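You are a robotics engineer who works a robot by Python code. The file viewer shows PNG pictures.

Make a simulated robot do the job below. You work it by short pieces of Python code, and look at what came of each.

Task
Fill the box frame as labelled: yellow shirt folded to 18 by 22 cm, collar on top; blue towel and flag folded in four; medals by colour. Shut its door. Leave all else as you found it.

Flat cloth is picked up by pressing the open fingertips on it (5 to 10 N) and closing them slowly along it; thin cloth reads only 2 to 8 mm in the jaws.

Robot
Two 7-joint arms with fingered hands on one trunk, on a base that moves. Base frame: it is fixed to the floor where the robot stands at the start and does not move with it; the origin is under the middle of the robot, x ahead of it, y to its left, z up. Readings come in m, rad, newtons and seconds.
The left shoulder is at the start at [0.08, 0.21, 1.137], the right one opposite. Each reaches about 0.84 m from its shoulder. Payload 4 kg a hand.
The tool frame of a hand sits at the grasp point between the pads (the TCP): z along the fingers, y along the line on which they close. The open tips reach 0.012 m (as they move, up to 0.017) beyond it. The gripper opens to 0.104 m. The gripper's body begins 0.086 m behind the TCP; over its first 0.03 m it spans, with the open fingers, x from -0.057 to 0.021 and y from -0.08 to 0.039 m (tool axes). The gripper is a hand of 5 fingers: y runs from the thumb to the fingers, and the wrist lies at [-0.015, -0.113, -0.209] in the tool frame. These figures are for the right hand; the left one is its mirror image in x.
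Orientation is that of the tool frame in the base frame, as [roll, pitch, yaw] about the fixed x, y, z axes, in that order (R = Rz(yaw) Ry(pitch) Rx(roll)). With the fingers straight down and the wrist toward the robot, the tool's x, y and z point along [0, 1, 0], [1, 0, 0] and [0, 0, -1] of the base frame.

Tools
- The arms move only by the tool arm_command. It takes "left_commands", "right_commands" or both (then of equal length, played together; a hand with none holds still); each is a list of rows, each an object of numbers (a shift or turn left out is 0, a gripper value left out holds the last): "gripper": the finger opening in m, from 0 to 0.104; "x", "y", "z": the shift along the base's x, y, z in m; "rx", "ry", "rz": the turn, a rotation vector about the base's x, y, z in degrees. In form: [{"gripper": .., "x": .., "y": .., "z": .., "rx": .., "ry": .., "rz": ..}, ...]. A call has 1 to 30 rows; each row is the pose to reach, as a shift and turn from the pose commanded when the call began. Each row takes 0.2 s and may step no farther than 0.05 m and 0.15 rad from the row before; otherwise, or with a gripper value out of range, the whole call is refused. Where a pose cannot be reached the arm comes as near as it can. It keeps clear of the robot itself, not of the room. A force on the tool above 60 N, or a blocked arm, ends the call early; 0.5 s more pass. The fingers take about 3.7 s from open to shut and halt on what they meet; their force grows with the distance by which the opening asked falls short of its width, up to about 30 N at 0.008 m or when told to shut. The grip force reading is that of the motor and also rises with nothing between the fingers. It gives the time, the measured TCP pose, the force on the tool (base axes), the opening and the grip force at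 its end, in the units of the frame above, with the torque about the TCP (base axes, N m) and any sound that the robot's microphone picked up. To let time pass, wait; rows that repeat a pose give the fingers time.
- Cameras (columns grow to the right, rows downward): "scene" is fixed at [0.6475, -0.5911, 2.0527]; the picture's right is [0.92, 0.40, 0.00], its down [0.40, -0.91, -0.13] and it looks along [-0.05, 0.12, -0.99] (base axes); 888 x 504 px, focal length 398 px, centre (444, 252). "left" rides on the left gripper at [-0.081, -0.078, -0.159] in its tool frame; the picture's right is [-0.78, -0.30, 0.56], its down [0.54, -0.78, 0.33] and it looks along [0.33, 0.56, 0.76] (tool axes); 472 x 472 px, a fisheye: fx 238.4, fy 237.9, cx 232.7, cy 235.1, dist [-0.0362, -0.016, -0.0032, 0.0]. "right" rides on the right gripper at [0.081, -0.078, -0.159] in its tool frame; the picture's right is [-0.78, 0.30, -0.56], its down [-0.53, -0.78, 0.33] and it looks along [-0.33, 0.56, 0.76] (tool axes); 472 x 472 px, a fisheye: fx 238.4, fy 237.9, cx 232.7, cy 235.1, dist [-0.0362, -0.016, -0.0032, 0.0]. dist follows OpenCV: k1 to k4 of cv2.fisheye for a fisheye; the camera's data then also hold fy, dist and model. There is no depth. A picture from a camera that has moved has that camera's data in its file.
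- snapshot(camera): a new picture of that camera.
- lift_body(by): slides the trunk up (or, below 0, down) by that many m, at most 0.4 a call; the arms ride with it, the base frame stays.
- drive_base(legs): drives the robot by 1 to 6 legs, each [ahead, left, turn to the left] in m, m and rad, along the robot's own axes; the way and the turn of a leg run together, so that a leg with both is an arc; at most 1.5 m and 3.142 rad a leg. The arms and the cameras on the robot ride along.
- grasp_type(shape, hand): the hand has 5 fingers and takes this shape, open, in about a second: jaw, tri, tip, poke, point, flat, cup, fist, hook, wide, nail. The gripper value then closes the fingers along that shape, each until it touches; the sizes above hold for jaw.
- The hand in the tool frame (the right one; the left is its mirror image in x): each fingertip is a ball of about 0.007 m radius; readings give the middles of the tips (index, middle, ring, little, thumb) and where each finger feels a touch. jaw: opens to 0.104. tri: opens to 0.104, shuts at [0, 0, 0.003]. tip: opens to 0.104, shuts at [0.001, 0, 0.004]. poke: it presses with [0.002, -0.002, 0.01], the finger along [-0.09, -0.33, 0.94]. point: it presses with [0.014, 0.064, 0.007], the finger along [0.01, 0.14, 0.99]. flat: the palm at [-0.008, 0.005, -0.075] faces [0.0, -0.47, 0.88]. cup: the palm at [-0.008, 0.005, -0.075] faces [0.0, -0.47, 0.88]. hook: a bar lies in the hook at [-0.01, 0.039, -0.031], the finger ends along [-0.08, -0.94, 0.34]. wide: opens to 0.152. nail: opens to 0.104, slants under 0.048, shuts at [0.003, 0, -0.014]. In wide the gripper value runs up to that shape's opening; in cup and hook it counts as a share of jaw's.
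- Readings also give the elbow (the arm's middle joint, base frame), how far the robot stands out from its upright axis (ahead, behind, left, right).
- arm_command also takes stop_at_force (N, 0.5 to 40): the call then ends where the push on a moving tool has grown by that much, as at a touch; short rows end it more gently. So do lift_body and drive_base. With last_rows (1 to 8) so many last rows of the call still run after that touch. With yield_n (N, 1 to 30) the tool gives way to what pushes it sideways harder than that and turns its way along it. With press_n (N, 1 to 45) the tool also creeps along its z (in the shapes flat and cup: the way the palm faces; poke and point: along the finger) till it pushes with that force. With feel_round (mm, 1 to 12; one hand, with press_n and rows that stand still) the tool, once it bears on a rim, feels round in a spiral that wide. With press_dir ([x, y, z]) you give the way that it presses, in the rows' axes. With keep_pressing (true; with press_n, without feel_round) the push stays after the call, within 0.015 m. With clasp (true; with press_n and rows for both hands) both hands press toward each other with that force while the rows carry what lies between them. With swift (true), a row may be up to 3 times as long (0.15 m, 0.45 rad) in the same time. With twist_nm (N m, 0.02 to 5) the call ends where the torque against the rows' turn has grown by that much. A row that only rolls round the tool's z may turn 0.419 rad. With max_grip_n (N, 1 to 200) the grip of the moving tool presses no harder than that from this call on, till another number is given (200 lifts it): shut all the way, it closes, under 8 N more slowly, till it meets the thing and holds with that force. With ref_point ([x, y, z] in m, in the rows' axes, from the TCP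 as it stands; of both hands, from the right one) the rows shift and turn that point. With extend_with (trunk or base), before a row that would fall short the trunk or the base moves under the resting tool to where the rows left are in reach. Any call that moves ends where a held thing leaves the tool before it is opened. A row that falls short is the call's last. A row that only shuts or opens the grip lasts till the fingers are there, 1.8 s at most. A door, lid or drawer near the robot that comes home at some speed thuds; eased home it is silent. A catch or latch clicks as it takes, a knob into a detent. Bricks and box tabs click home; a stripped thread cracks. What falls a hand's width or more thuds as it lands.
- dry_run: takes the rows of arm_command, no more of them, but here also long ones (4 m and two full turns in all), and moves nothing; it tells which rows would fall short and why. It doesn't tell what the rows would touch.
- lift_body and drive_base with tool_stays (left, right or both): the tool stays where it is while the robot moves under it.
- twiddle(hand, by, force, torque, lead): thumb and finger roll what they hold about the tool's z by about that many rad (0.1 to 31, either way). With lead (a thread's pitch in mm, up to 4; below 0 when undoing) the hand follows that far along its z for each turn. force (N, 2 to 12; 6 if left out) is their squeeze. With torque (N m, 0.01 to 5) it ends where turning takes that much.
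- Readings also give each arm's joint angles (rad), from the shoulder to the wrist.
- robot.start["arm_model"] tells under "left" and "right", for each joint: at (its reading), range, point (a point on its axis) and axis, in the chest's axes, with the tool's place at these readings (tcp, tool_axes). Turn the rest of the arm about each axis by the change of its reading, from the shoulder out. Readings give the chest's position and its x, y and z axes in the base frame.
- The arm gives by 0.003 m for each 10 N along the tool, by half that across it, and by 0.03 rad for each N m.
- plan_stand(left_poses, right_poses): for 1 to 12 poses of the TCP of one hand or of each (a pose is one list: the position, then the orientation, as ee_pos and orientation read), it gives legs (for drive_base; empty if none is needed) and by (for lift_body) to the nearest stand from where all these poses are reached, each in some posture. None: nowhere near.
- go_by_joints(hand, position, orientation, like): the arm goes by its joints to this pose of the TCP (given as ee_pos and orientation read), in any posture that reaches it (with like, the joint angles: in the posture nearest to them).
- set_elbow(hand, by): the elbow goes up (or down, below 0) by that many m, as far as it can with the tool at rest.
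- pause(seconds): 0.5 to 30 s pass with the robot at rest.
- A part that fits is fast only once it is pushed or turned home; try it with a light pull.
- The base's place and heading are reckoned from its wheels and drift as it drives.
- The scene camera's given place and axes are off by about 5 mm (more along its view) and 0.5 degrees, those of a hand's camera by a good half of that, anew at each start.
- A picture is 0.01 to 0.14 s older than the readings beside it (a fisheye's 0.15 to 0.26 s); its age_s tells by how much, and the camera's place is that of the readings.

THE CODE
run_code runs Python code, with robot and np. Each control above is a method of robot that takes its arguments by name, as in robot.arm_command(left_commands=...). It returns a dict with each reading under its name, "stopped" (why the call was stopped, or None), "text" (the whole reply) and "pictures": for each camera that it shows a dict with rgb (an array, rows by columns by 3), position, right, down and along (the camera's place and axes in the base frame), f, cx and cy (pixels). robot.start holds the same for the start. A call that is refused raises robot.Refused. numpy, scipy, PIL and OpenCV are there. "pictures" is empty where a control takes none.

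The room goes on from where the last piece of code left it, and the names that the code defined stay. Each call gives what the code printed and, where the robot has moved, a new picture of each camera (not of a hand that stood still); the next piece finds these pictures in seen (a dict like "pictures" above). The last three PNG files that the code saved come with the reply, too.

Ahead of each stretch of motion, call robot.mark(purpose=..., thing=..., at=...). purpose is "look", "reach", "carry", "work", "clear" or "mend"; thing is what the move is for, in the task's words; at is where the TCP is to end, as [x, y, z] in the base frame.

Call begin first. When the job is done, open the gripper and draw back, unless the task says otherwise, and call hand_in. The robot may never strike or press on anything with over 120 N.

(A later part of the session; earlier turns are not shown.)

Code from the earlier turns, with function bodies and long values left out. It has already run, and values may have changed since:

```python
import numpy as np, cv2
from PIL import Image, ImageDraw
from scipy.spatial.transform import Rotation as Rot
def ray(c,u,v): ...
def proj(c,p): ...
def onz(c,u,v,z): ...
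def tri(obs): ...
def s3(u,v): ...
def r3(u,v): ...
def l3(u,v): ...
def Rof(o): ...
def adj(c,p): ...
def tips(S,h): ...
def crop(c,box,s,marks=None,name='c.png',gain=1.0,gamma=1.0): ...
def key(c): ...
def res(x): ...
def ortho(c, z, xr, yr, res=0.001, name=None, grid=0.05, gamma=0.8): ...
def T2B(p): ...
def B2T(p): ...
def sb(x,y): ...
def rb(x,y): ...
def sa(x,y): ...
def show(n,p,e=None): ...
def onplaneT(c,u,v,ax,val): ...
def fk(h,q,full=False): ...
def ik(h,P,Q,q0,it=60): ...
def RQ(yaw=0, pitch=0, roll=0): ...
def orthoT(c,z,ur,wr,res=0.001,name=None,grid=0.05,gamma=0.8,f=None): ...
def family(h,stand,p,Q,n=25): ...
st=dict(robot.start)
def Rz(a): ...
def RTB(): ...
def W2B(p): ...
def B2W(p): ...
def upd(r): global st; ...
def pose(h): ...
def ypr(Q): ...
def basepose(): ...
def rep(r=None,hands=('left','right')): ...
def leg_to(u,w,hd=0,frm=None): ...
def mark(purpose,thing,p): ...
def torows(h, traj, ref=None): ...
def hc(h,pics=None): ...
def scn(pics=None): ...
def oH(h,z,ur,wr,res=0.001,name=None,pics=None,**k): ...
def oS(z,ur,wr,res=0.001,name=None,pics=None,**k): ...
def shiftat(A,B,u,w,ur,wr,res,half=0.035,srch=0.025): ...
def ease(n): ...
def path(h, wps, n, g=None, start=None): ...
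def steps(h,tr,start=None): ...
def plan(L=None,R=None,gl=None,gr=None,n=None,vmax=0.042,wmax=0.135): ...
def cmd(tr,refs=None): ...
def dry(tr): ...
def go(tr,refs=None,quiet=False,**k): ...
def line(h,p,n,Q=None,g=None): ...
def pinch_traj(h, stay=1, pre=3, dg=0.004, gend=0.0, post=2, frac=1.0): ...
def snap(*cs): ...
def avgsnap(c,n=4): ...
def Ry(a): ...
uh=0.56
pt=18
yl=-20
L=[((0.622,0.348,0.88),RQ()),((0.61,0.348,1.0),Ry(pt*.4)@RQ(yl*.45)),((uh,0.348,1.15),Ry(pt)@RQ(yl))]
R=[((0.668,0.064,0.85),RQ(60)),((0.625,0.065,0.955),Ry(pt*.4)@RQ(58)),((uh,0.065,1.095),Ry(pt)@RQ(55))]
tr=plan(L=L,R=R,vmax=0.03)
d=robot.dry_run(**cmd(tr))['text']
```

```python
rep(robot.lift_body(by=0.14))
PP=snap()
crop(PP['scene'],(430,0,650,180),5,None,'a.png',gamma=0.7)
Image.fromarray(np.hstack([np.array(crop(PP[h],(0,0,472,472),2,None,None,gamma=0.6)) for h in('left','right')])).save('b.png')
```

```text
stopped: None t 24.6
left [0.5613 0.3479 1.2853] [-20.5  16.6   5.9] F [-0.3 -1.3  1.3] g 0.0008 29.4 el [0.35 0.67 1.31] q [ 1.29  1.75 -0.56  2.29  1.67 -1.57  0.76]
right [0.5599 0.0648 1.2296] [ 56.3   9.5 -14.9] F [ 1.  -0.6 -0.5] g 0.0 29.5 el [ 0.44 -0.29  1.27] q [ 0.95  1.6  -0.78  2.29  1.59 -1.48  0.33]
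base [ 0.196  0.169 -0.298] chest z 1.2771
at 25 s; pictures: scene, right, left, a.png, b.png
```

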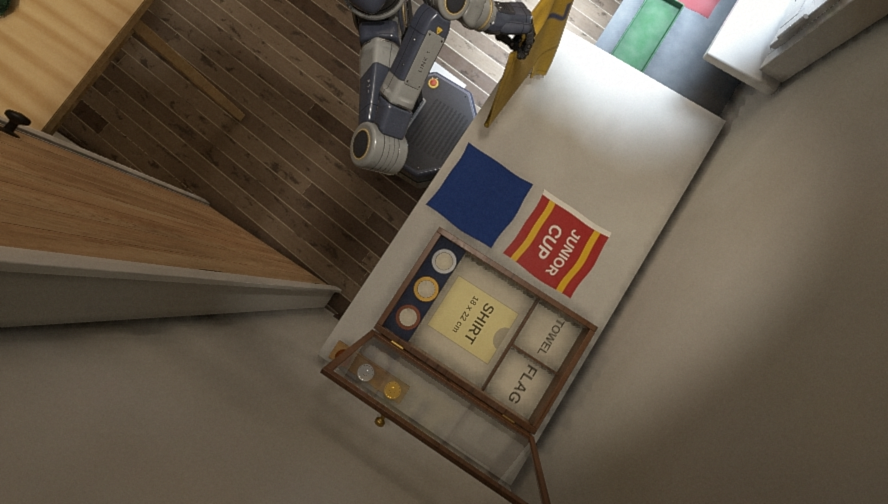

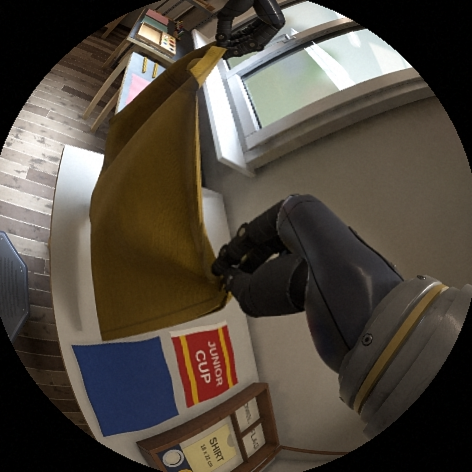

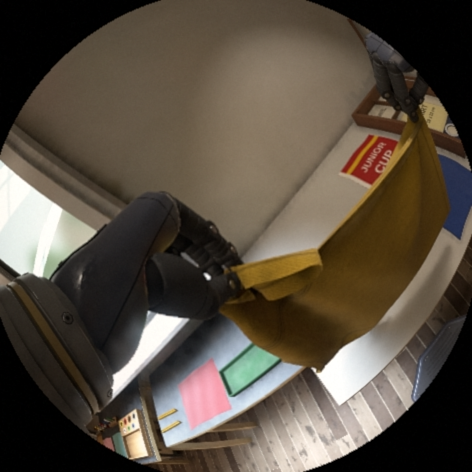

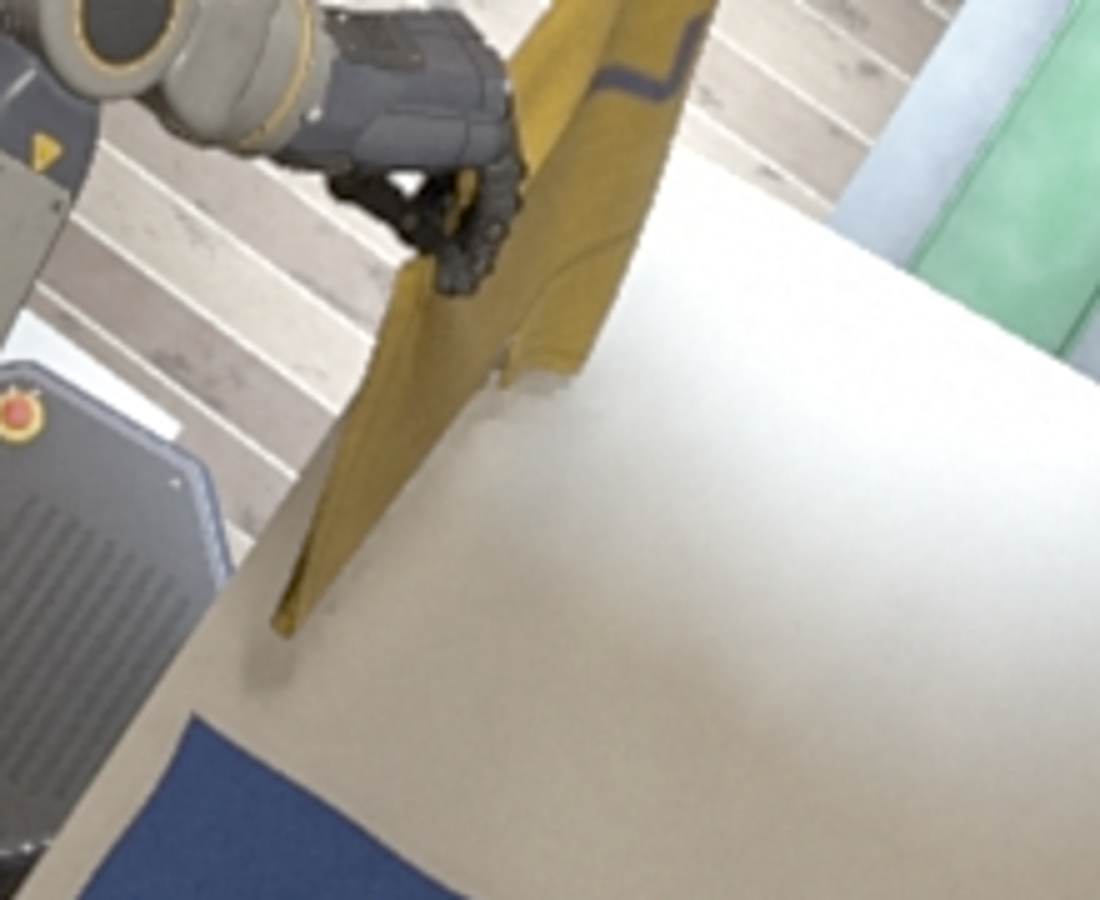

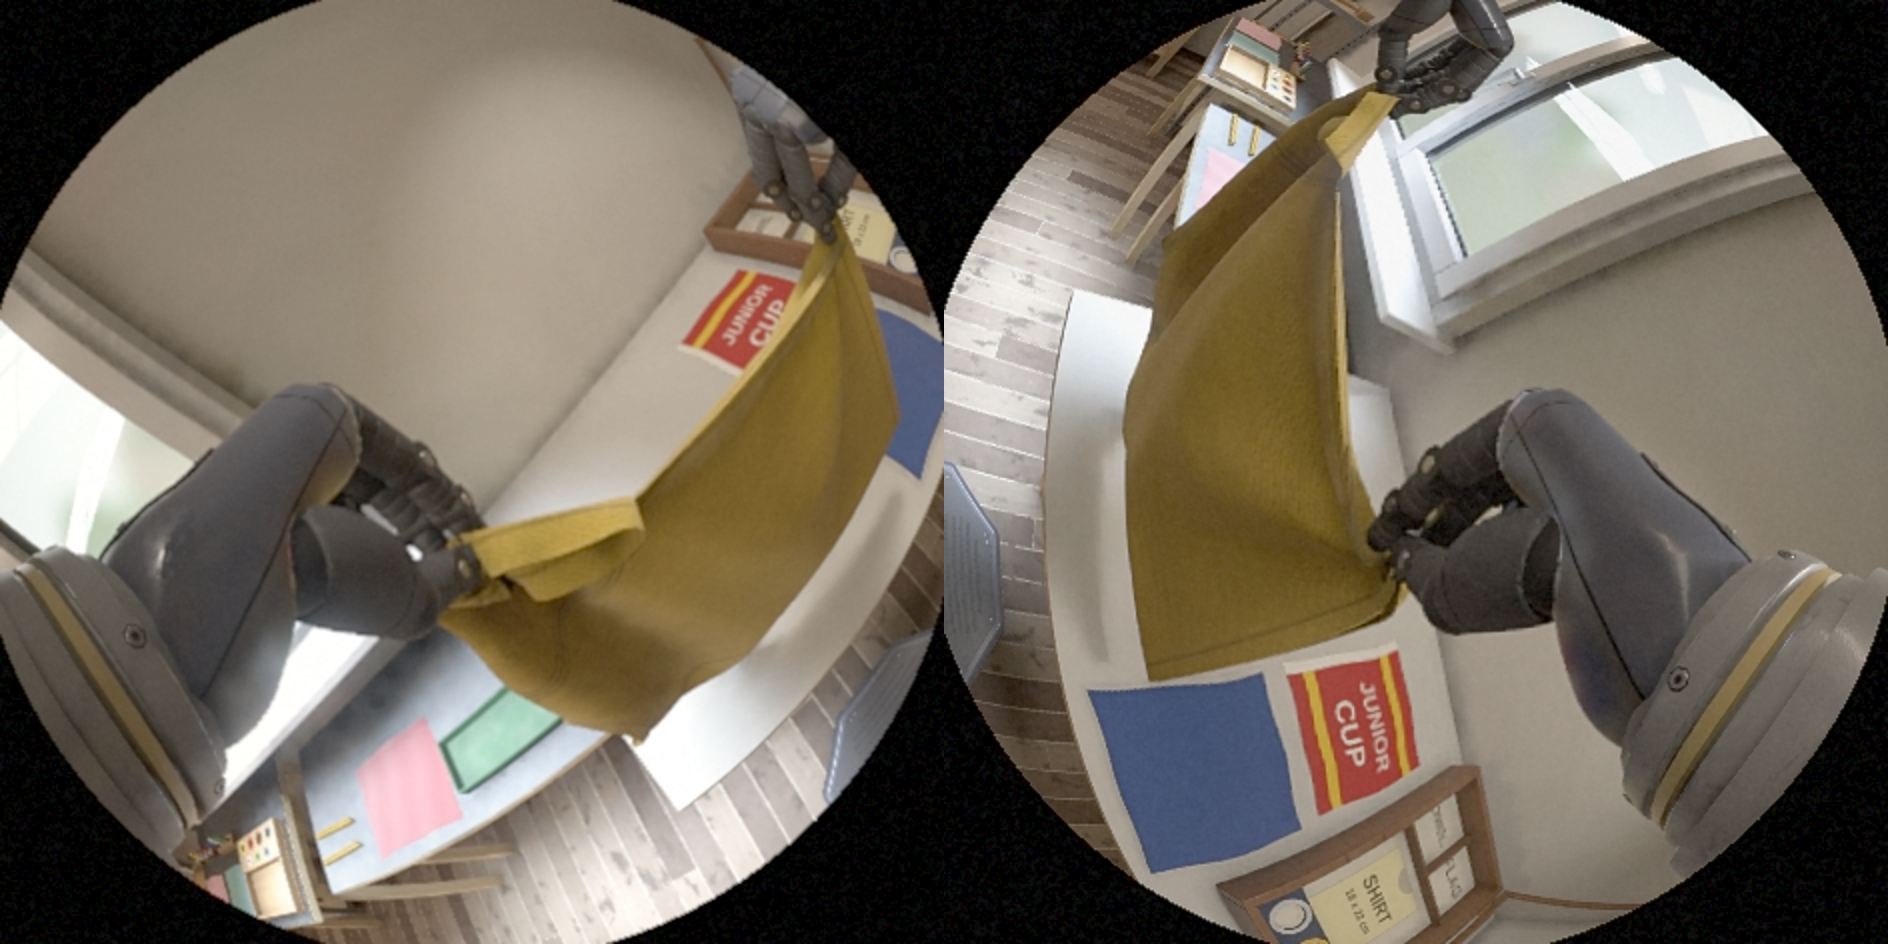

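```python
C=scn(PP)
for n,(x,y) in dict(tip=(580,375),cufflow=(503,385),hem=(283,635)).items():
    for z in (0.803,0.82,0.84,0.86,0.93): print(n,onplaneT(C,430+x/5-.5,y/5-.5,2,z))
def ray_W(c,u,v,hand):
    o,d=ray(c,u,v)
    return (B2W(o),RTB().T@d) if hand else (B2T(o),B2T(d))
def triW(obs):
    A=np.zeros((3,3));b=np.zeros(3);rs=[ray_W(c,u,v,c.get('model')=='fisheye') for c,u,v in obs]
    for o,d in rs: M=np.eye(3)-np.outer(d,d);A+=M;b+=M@o
    p=np.linalg.solve(A,b);return p,[round(float(np.linalg.norm(np.cross(p-o,d))),4) for o,d in rs]
print('hem',triW([(C,430+283/5-.5,635/5-.5),(hc('right',PP),(1148-944)/2,678/2),(hc('left',PP),898/2,418/2)]))
print('collar',triW([(hc('right',PP),(1163-944)/2,238/2),(hc('left',PP),641/2,742/2)]))
crop(avgsnap('scene',6),(510,40,580,100),14,None,'a.png',gamma=1.2);
```

```text
tip [0.6098 0.3207 0.803 ]
tip [0.6115 0.3098 0.82  ]
tip [0.6135 0.2969 0.84  ]
tip [0.6156 0.284  0.86  ]
tip [0.6226 0.2389 0.93  ]
cufflow [0.5705 0.2874 0.803 ]
cufflow [0.5727 0.2769 0.82  ]
cufflow [0.5754 0.2645 0.84  ]
cufflow [0.578  0.2522 0.86  ]
cufflow [0.5873 0.2089 0.93  ]
hem [0.5395 0.062  0.803 ]
hem [0.5421 0.0546 0.82  ]
hem [0.5453 0.0459 0.84  ]
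hem [0.5484 0.0371 0.86  ]
hem [0.5594 0.0066 0.93  ]
hem (array([0.5568, 0.0049, 0.9332]), [0.0031, 0.0034, 0.0029])
collar (array([0.5412, 0.4191, 1.0183]), [0.0009, 0.0009])
at 25 s; pictures: a.png
```

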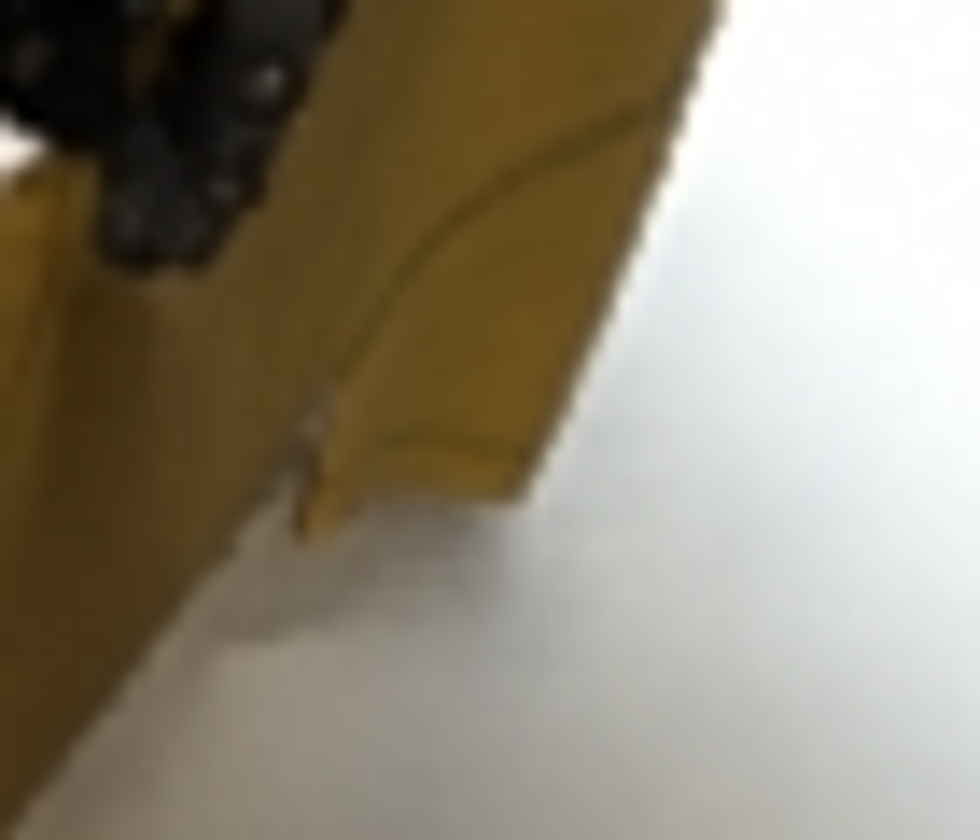

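```python
off=0.077
prof=[(0.57,1.306,18),(0.615,1.278,20),(0.73,1.16,22),(0.85,1.04,20),(0.925,0.965,14)]
L=[((u,0.357,z),Ry(p)@RQ(y)) for (u,z,p),y in zip(prof,(-20,-18,-12,-6,-3))]
R=[((u,0.072,z-off),Ry(p)@RQ(y)) for (u,z,p),y in zip(prof,(55,55,56,58,60))]
tr=plan(L=L,R=R,vmax=0.03)
d=robot.dry_run(**cmd(tr))['text'];print(len(tr['left']),d.split('\nleft fingertips')[0])
if d.startswith('every'):
    mark('work','yellow shirt',(0.925,0.357,0.965))
    r=go(tr)
    PP=snap()
    ims=[np.array(oS(0.805,(0.48,1.1),(-0.05,0.52),0.0008,pics=PP)[0]),np.array(oH('right',0.805,(0.48,1.1),(-0.05,0.52),0.0008,pics=PP)[0])]
    Image.fromarray(np.hstack(ims)).save('o.png')
    Image.fromarray(np.hstack([np.array(crop(PP[h],(0,0,472,472),2,None,None,gamma=0.7)) for h in('left','right')])).save('b.png')
```

```text
23 every row is in reach
stopped: None t 31.0
  > left joints allow a turn about the tool's z of: [0.349, -1.571]
  > right joints allow a turn about the tool's z of: [0.175, 0.0]
left [0.924  0.357  0.9655] [-3.4 14.4  0.8] F [ 0.3 -0.8  2.3] g 0.0005 30.3 el [0.5  0.55 1.17] q [ 0.57  1.2  -1.48  1.08  0.63 -0.71  0.75]
right [0.9259 0.073  0.888 ] [ 60.5   7.2 -12.2] F [ 0.9 -1.2 -1.5] g 0.0 29.9 el [ 0.54 -0.11  1.14] q [ 0.18  1.13 -1.11  0.43  1.61 -0.75 -1.25]
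base [ 0.196  0.169 -0.298] chest z 1.2768
at 31 s; pictures: scene, right, left, o.png, b.png
```

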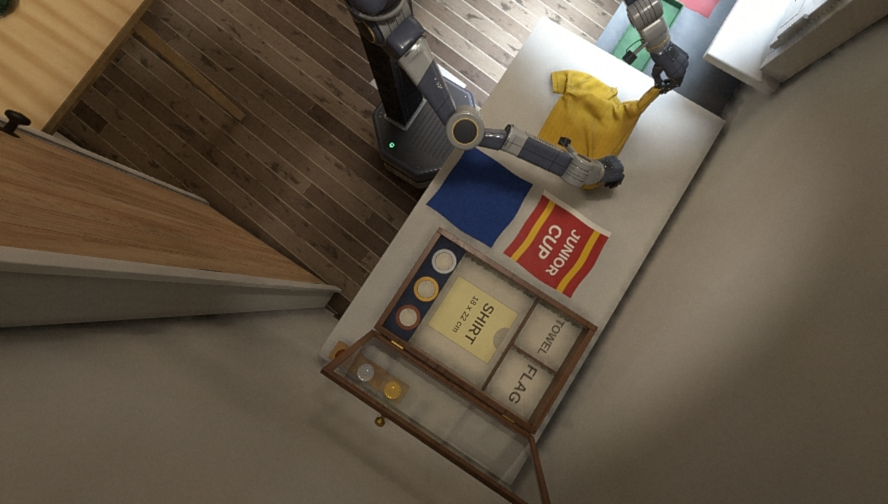

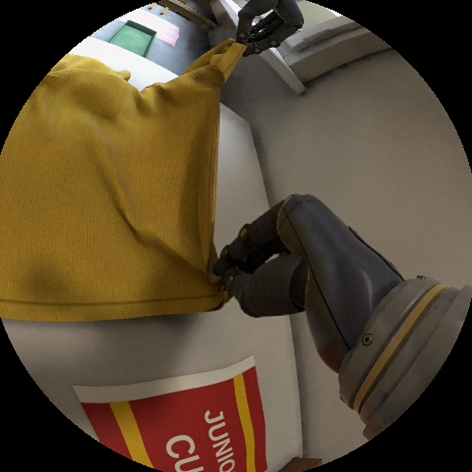

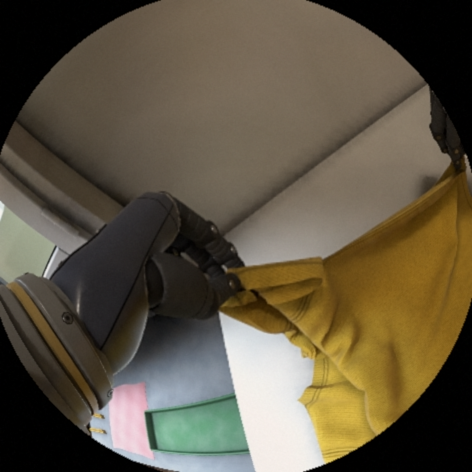

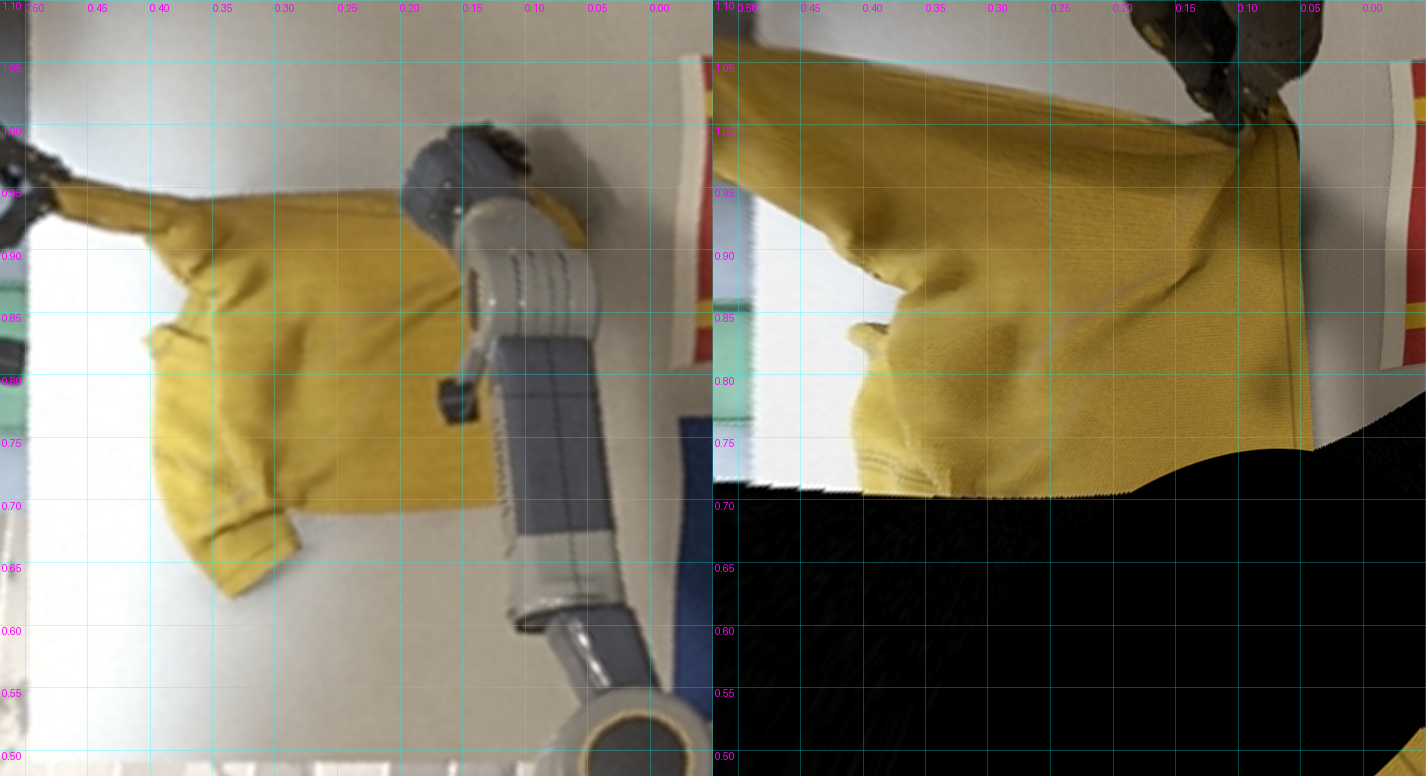

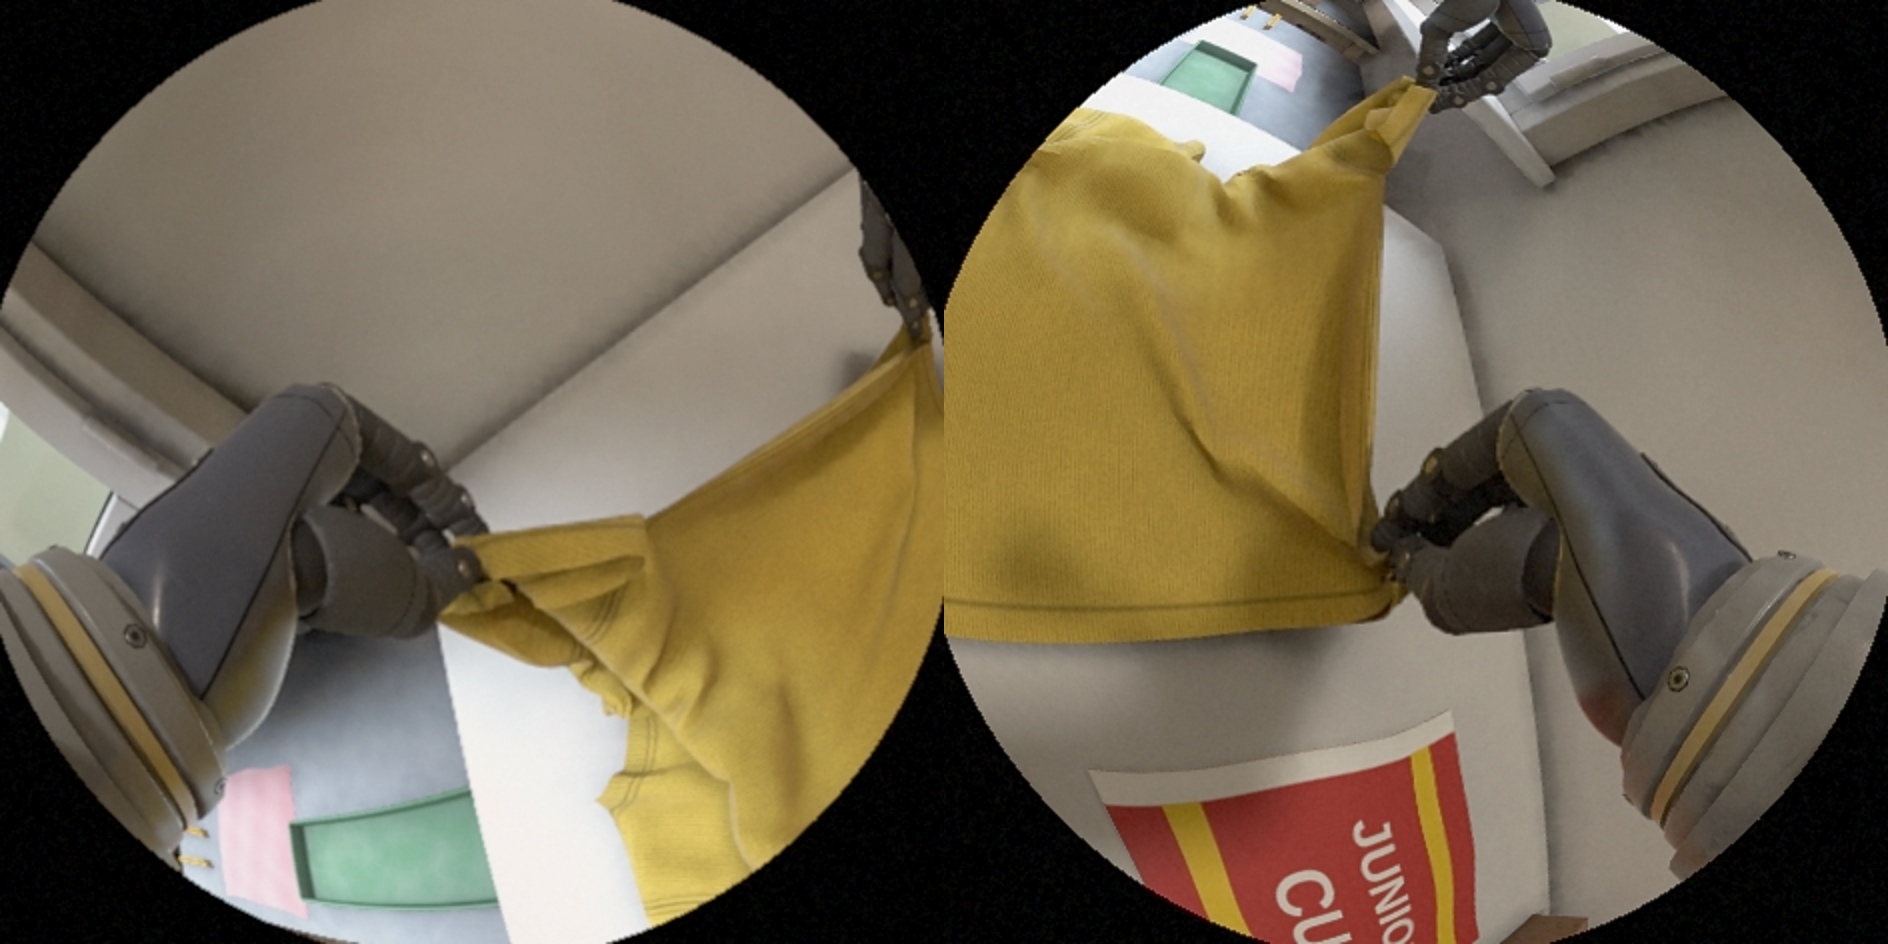

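```python
mark('work','yellow shirt',(1.072,0.365,0.825))
rep(robot.drive_base(legs=[leg_to(0.345,0.155,0)],tool_stays='both'))
rep(robot.lift_body(by=-0.085,tool_stays='both'))
L=[((1.0,0.362,0.905),Ry(10)@RQ(-3)),((1.075,0.366,0.826),Ry(4)@RQ(-3))]
R=[((0.965,0.072,0.858),Ry(8)@RQ(60)),((0.998,0.071,0.817),RQ(60))]
tr=plan(L=L,R=R,vmax=0.028)
d=robot.dry_run(**cmd(tr))['text'];print(len(tr['left']),d.split('\nleft fingertips')[0])
if d.startswith('every'):
    r=go(tr)
    PP=snap()
    ims=[np.array(oS(0.805,(0.53,1.15),(-0.05,0.52),0.0008,pics=PP)[0]),np.array(oH('left',0.805,(0.53,1.15),(-0.05,0.52),0.0008,pics=PP)[0])]
    Image.fromarray(np.hstack(ims)).save('o.png')
    Image.fromarray(np.hstack([np.array(crop(PP[h],(0,0,472,472),2,None,None,gamma=0.8)) for h in('left','right')])).save('b.png')
```

```text
stopped: None t 34.7
left [0.9239 0.3575 0.9647] [-3.1 14.   0.9] F [ 0.1 -0.1  2.8] g 0.0005 30.4 el [0.55 0.59 1.13] q [ 0.98  1.04 -1.64  1.72  0.36 -0.96  0.9 ]
right [0.9247 0.0729 0.8887] [ 60.7   6.8 -12. ] F [ 2.1 -1.  -1.5] g 0.0 29.8 el [ 0.6  -0.22  1.1 ] q [ 0.71  0.92 -1.49  1.33  1.13 -0.72 -0.59]
base [0.347 0.157 0.676] chest z 1.2769
stopped: None t 36.7
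left [0.9243 0.3566 0.9654] [-3.2 14.   0.9] F [ 0.  -0.9  1.5] g 0.0005 29.8 el [0.57 0.61 1.08] q [ 0.94  1.22 -1.48  1.81  0.59 -1.12  0.86]
right [0.9252 0.0728 0.8889] [ 60.7   6.8 -12. ] F [ 2.2 -1.8 -1.7] g 0.0 30.5 el [ 0.61 -0.24  1.04] q [ 0.71  1.07 -1.41  1.48  1.17 -0.88 -0.45]
base [0.347 0.157 0.676] chest z 1.1916
10 every row is in reach
stopped: None t 39.9
  > left joints allow a turn about the tool's z of: [0.698, -1.047]
  > right joints allow a turn about the tool's z of: [2.269, -0.349]
left [1.0765 0.3655 0.8264] [-3.   4.1  0.2] F [ 0.8 -0.3  0.7] g 0.0005 30.2 el [0.67 0.5  1.08] q [ 0.42  1.18 -1.41  0.74  0.92 -0.7   0.42]
right [0.998  0.0697 0.8164] [60.2 -0.   0.1] F [0.9 2.7 0.7] g 0.0 30.2 el [ 0.68 -0.16  1.06] q [ 0.32  1.13 -1.23  0.71  1.52 -0.97 -0.89]
base [0.347 0.157 0.676] chest z 1.1923
at 40 s; pictures: scene, right, left, o.png, b.png
```

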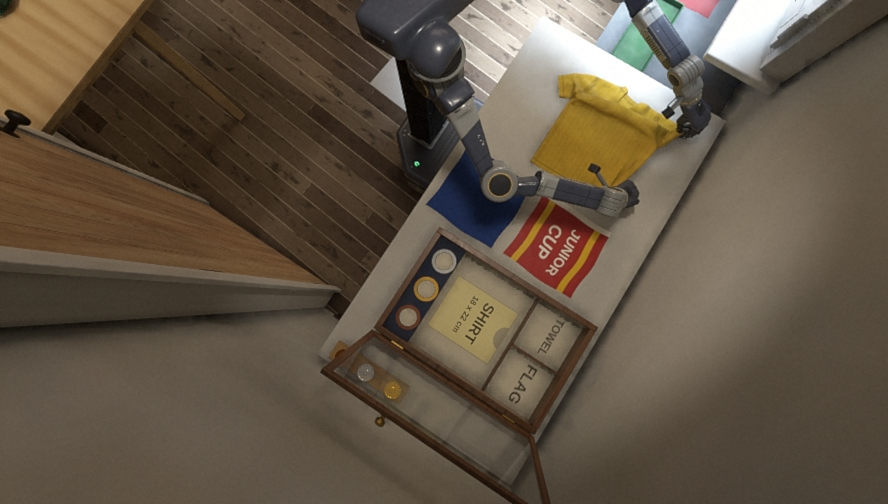

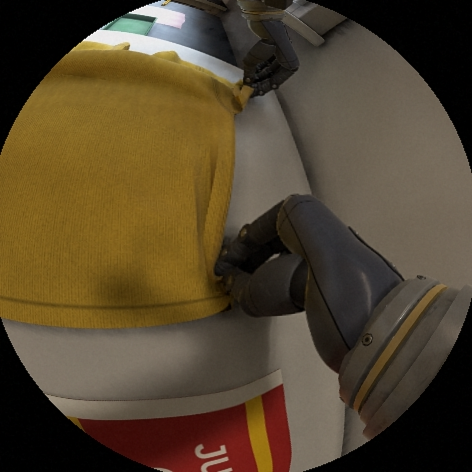

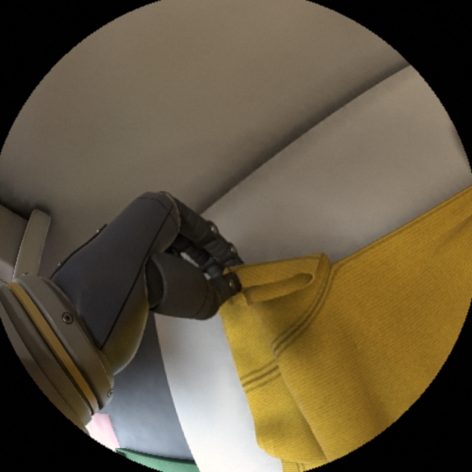

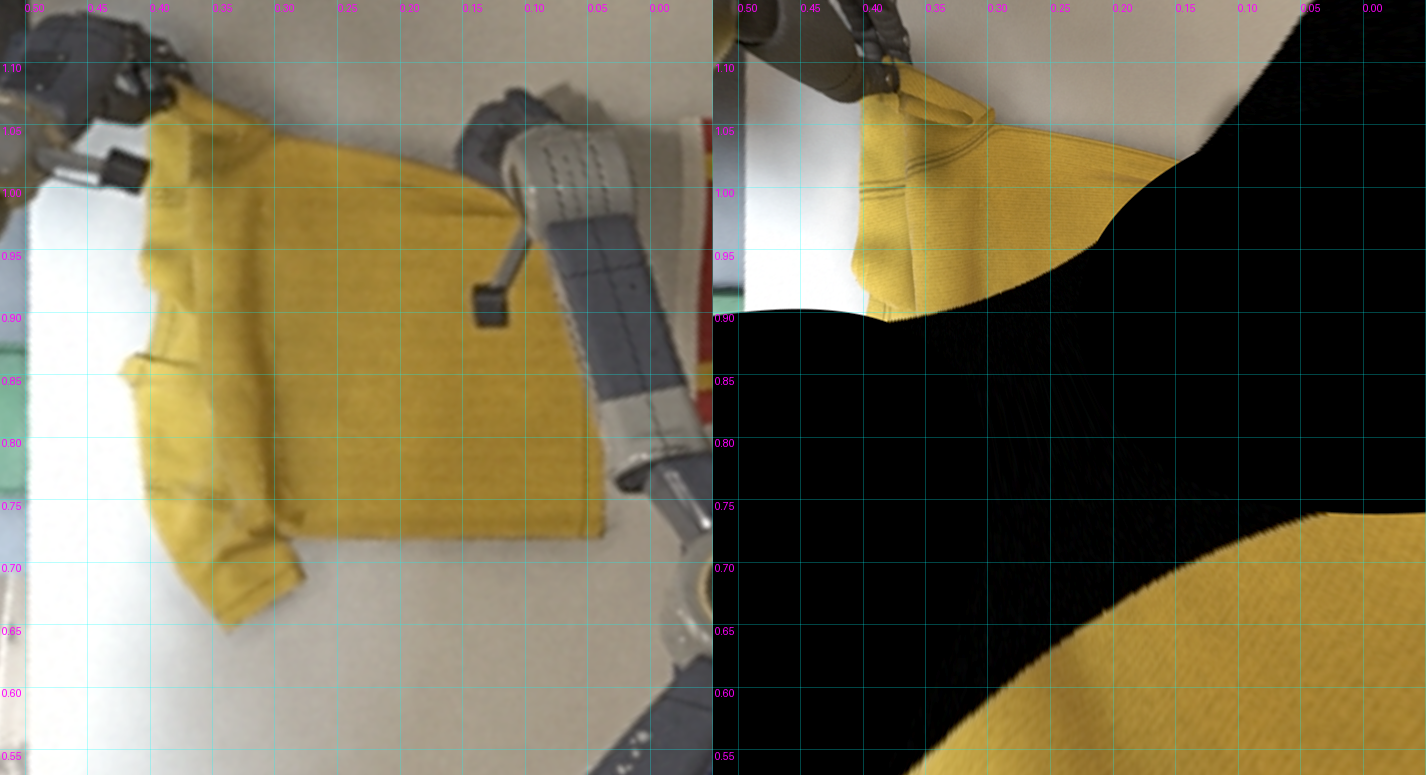

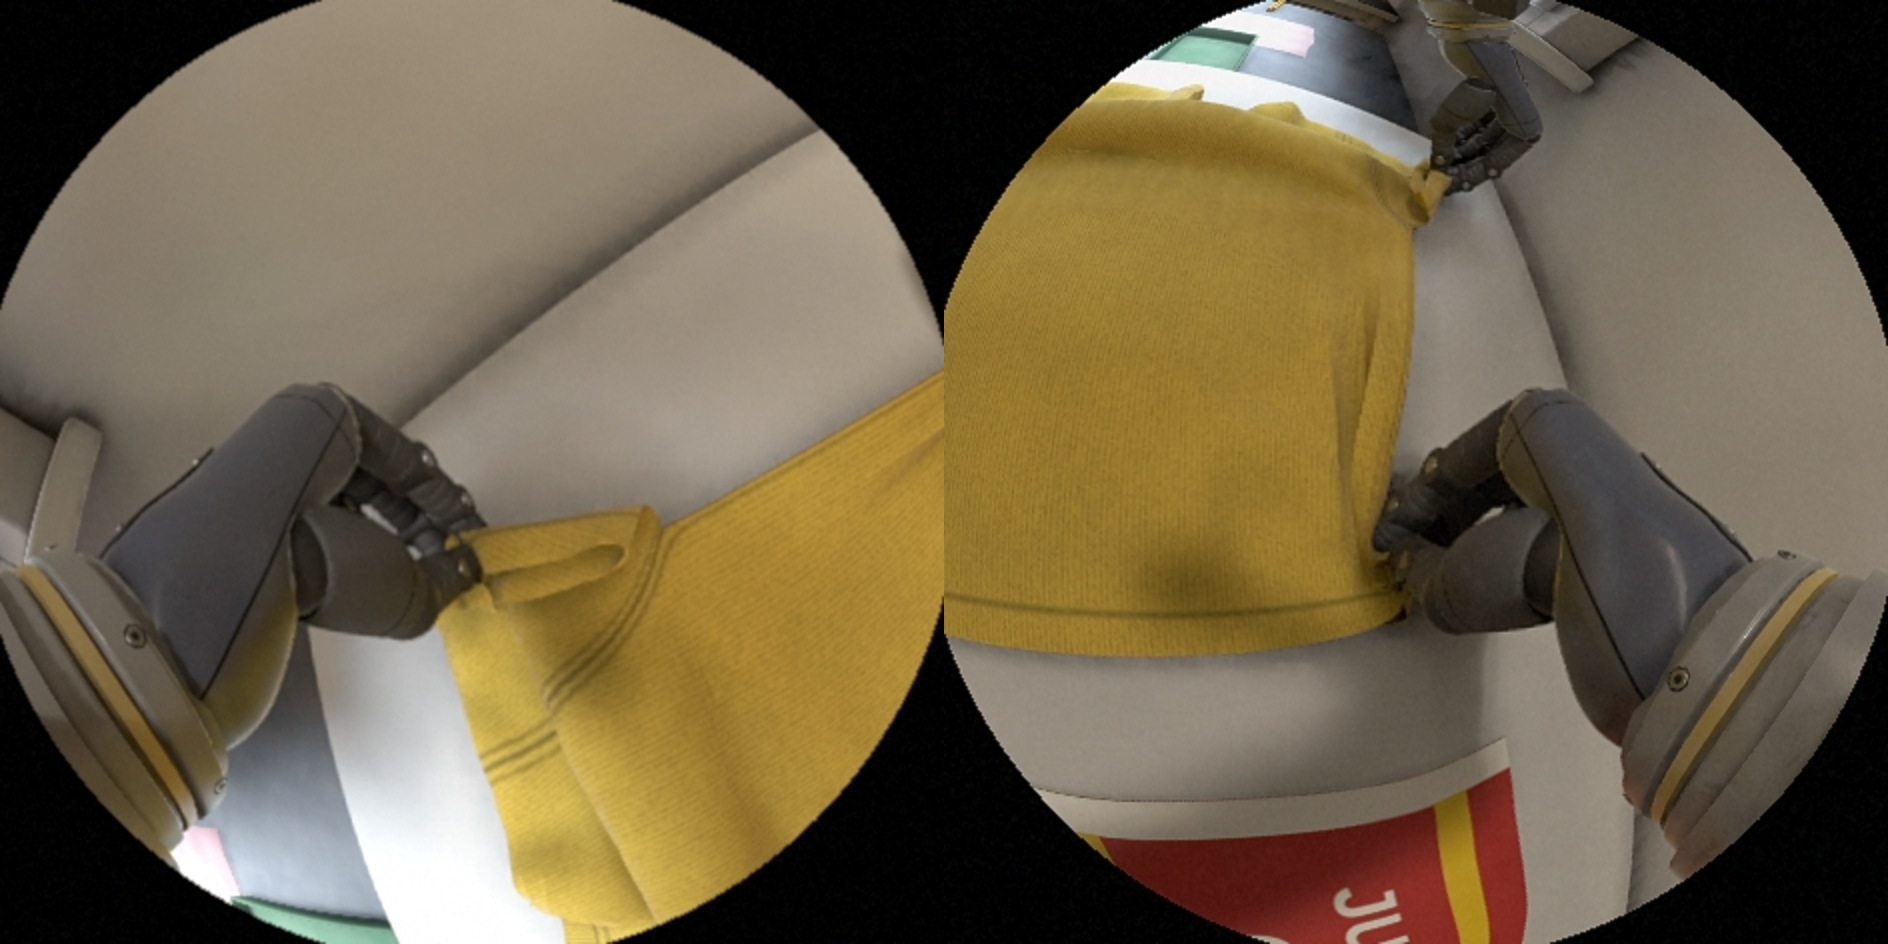

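```python
mark('mend','yellow shirt',(0.885,0.39,0.89))
p,Q=pose('left')
tr1=[(p+[0.001*i,0,0.001*i],Q,g) for i,g in enumerate((0.006,0.012,0.018,0.024))]
tr2=path('left',[((1.075,0.368,0.865),None),((0.97,0.385,0.905),RQ(-3)),((0.88,0.39,0.895),RQ(-3))],9,start=tr1[-1][:2])
tr={'left':tr1+[(a,b,min(0.024+0.0055*(i+1),0.045)) for i,(a,b,_) in enumerate(tr2)]}
print(steps('left',tr['left']))
r=go(tr)
PP=snap()
ims=[np.array(oS(0.805,(0.6,1.18),(0.2,0.52),0.0006,pics=PP)[0]),np.array(oH('left',0.808,(0.6,1.18),(0.2,0.52),0.0006,pics=PP)[0]),np.array(oH('right',0.808,(0.6,1.18),(0.2,0.52),0.0006,pics=PP)[0])]
Image.fromarray(np.hstack(ims)).save('o.png')
Image.fromarray(np.hstack([np.array(crop(PP[h],(0,0,472,472),2,None,None,gamma=1.1)) for h in('left','right')])).save('b.png')
```

```text
(np.float64(0.04110126828056437), 0.022048082090887263)
stopped: None t 43.5
  > left joints allow a turn about the tool's z of: [3.142, -2.618]
left [0.8787 0.3904 0.895 ] [-2.8 -0.   0.1] F [ 0.9 -2.7  0. ] g 0.0429 0.0 el [0.55 0.62 1.08] q [ 1.04  1.19 -1.58  1.76  0.77 -1.13  0.74]
base [0.347 0.157 0.676] chest z 1.1909
at 43 s; pictures: scene, left, o.png, b.png
```

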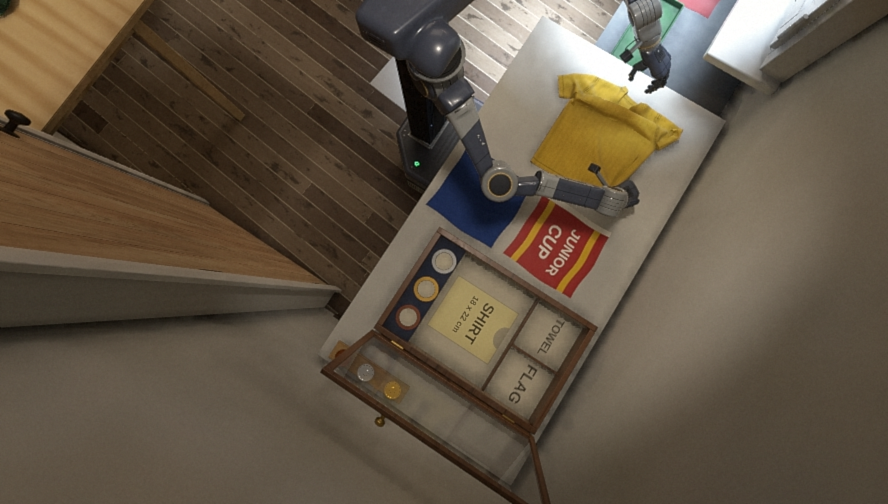

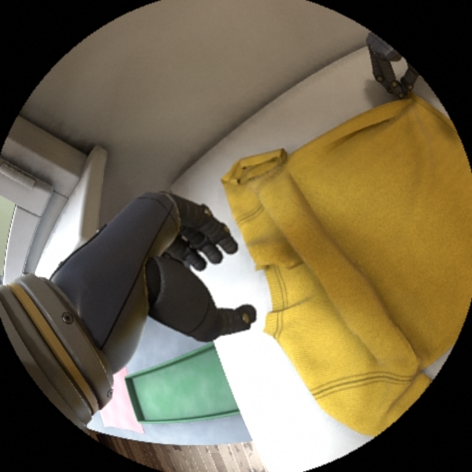

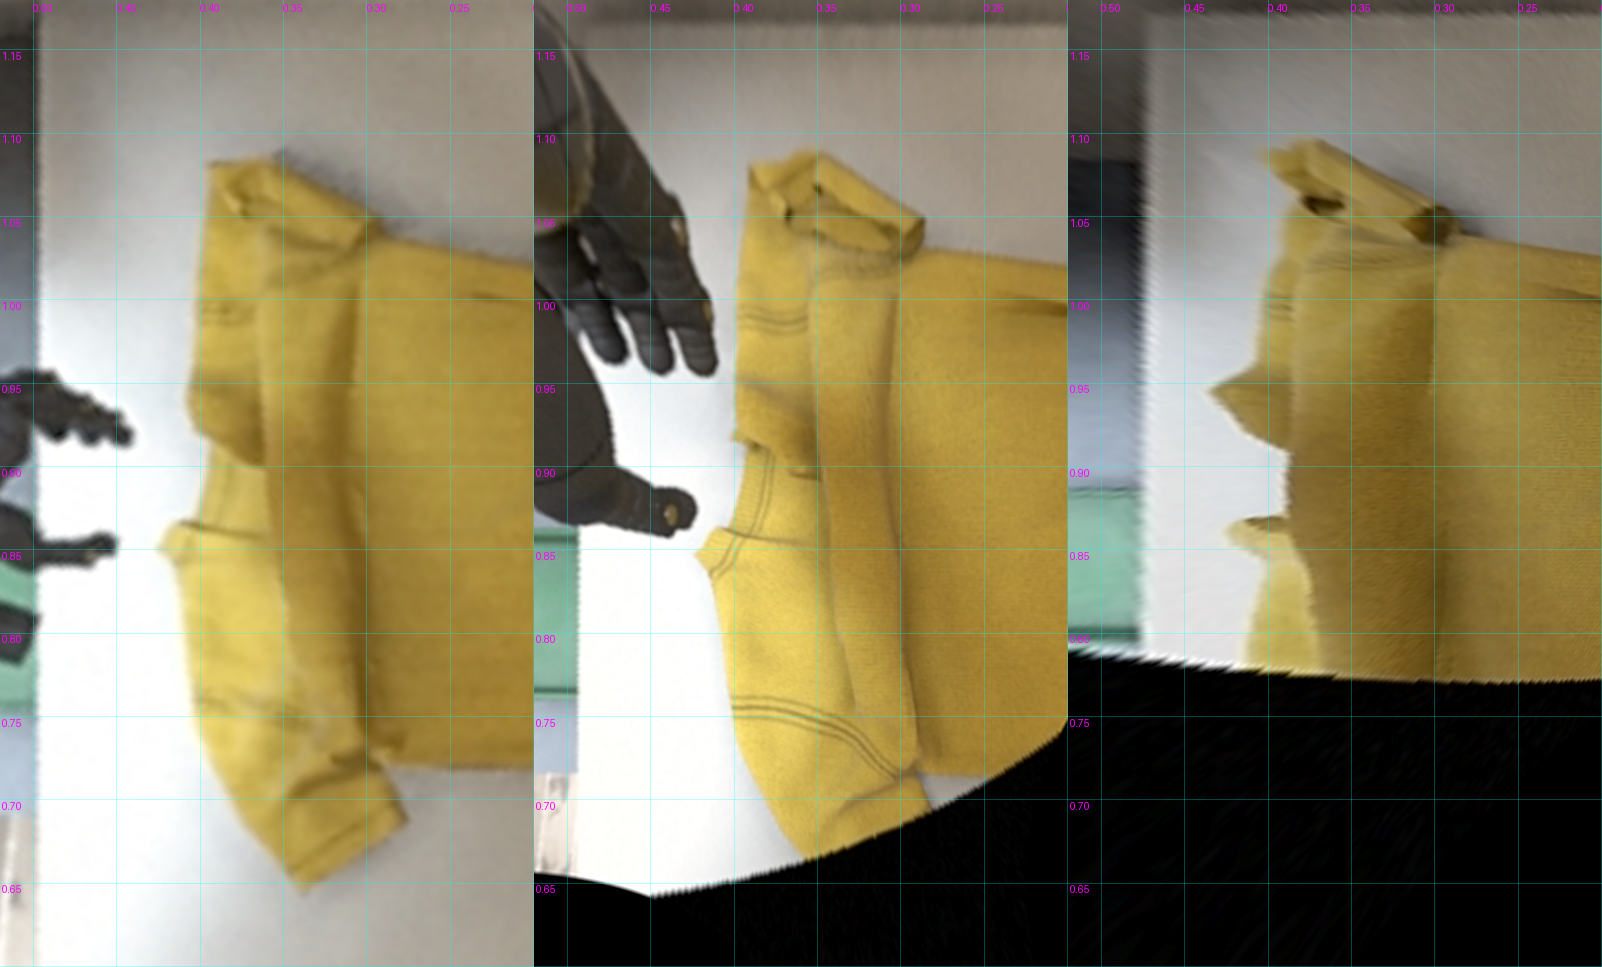

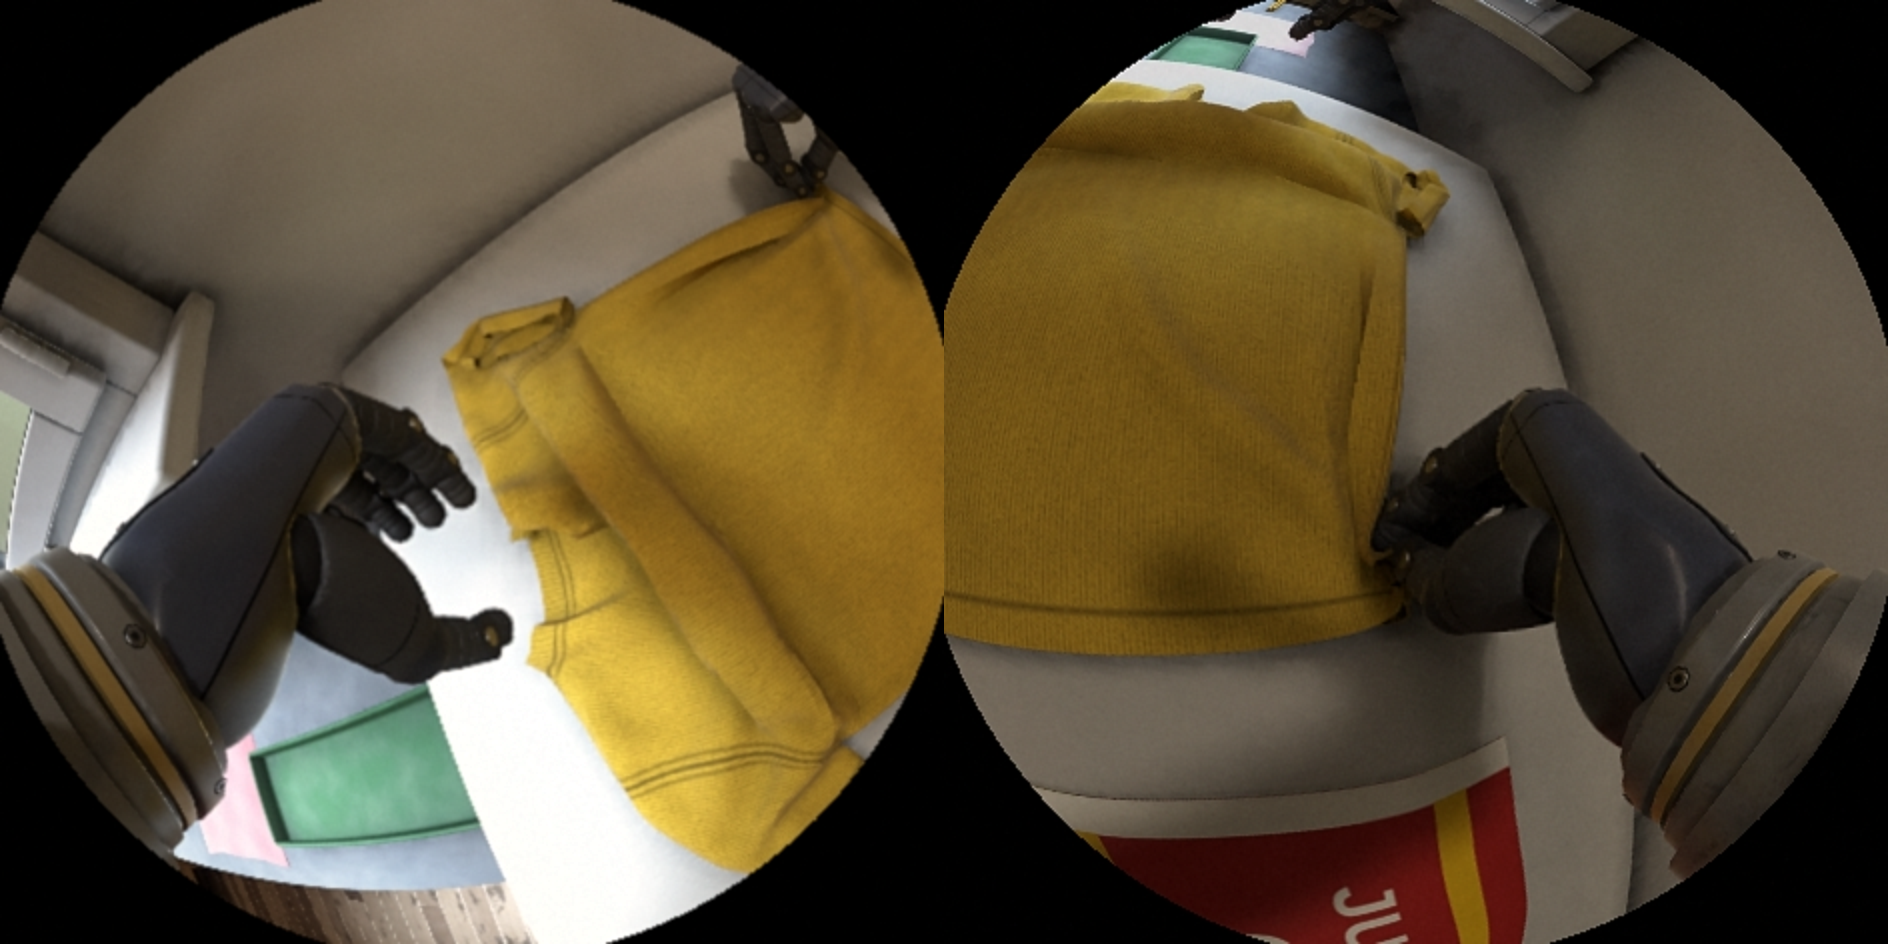

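```python
mark('mend','yellow shirt',(0.828,0.445,0.814))
tr=plan(L=[((0.836,0.381,0.85),RQ(-3)),((0.832,0.380,0.8165),RQ(-3))],gl=0.09,n=9)
go(tr)
p,Q=pose('left')
t2=path('left',[((0.826,0.441,p[2]),RQ(9))],10)
t2=[(p,Q,None)]*3+[(a,b,g) for (a,b,_),g in zip(t2,[0.09]*3+[0.094,0.094,0.098,0.098,0.103,0.103,0.103])]
r=go({'left':t2},press_n=5)
def look(ur=(0.6,1.18),wr=(-0.03,0.52),res=0.0008,z=0.807,cams=('scene','left'),gamma=1.0,raw=('left','right')):
    global PP
    PP=snap()
    ims=[np.array((oS(z,ur,wr,res,pics=PP) if c=='scene' else oH(c,z,ur,wr,res,pics=PP))[0]) for c in cams]
    Image.fromarray(np.hstack(ims)).save('o.png')
    if raw: Image.fromarray(np.hstack([np.array(crop(PP[h],(0,0,472,472),2,None,None,gamma=gamma)) for h in raw])).save('b.png')
look()
```

```text
stopped: None t 45.7
  > left joints allow a turn about the tool's z of: [3.491, -1.396]
left [0.8322 0.3796 0.8166] [-2.9 -0.1  0.1] F [-1.  -1.7  0.9] g 0.0905 0.1 el [0.5  0.61 1.03] q [ 1.18  1.   -1.81  1.82  0.5  -1.03  0.81]
base [0.347 0.157 0.676] chest z 1.1916
stopped: None t 48.8
  > left joints allow a turn about the tool's z of: [3.491, -1.396]
left [0.8266 0.4406 0.8118] [ 8.6  0.3 -0.1] F [-0.4 -2.2  5.6] g 0.1009 0.0 el [0.47 0.61 1.03] q [ 1.33  0.97 -1.81  1.82  0.45 -1.05  0.86]
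base [0.347 0.157 0.676] chest z 1.1916
at 49 s; pictures: scene, left, o.png, b.png
```

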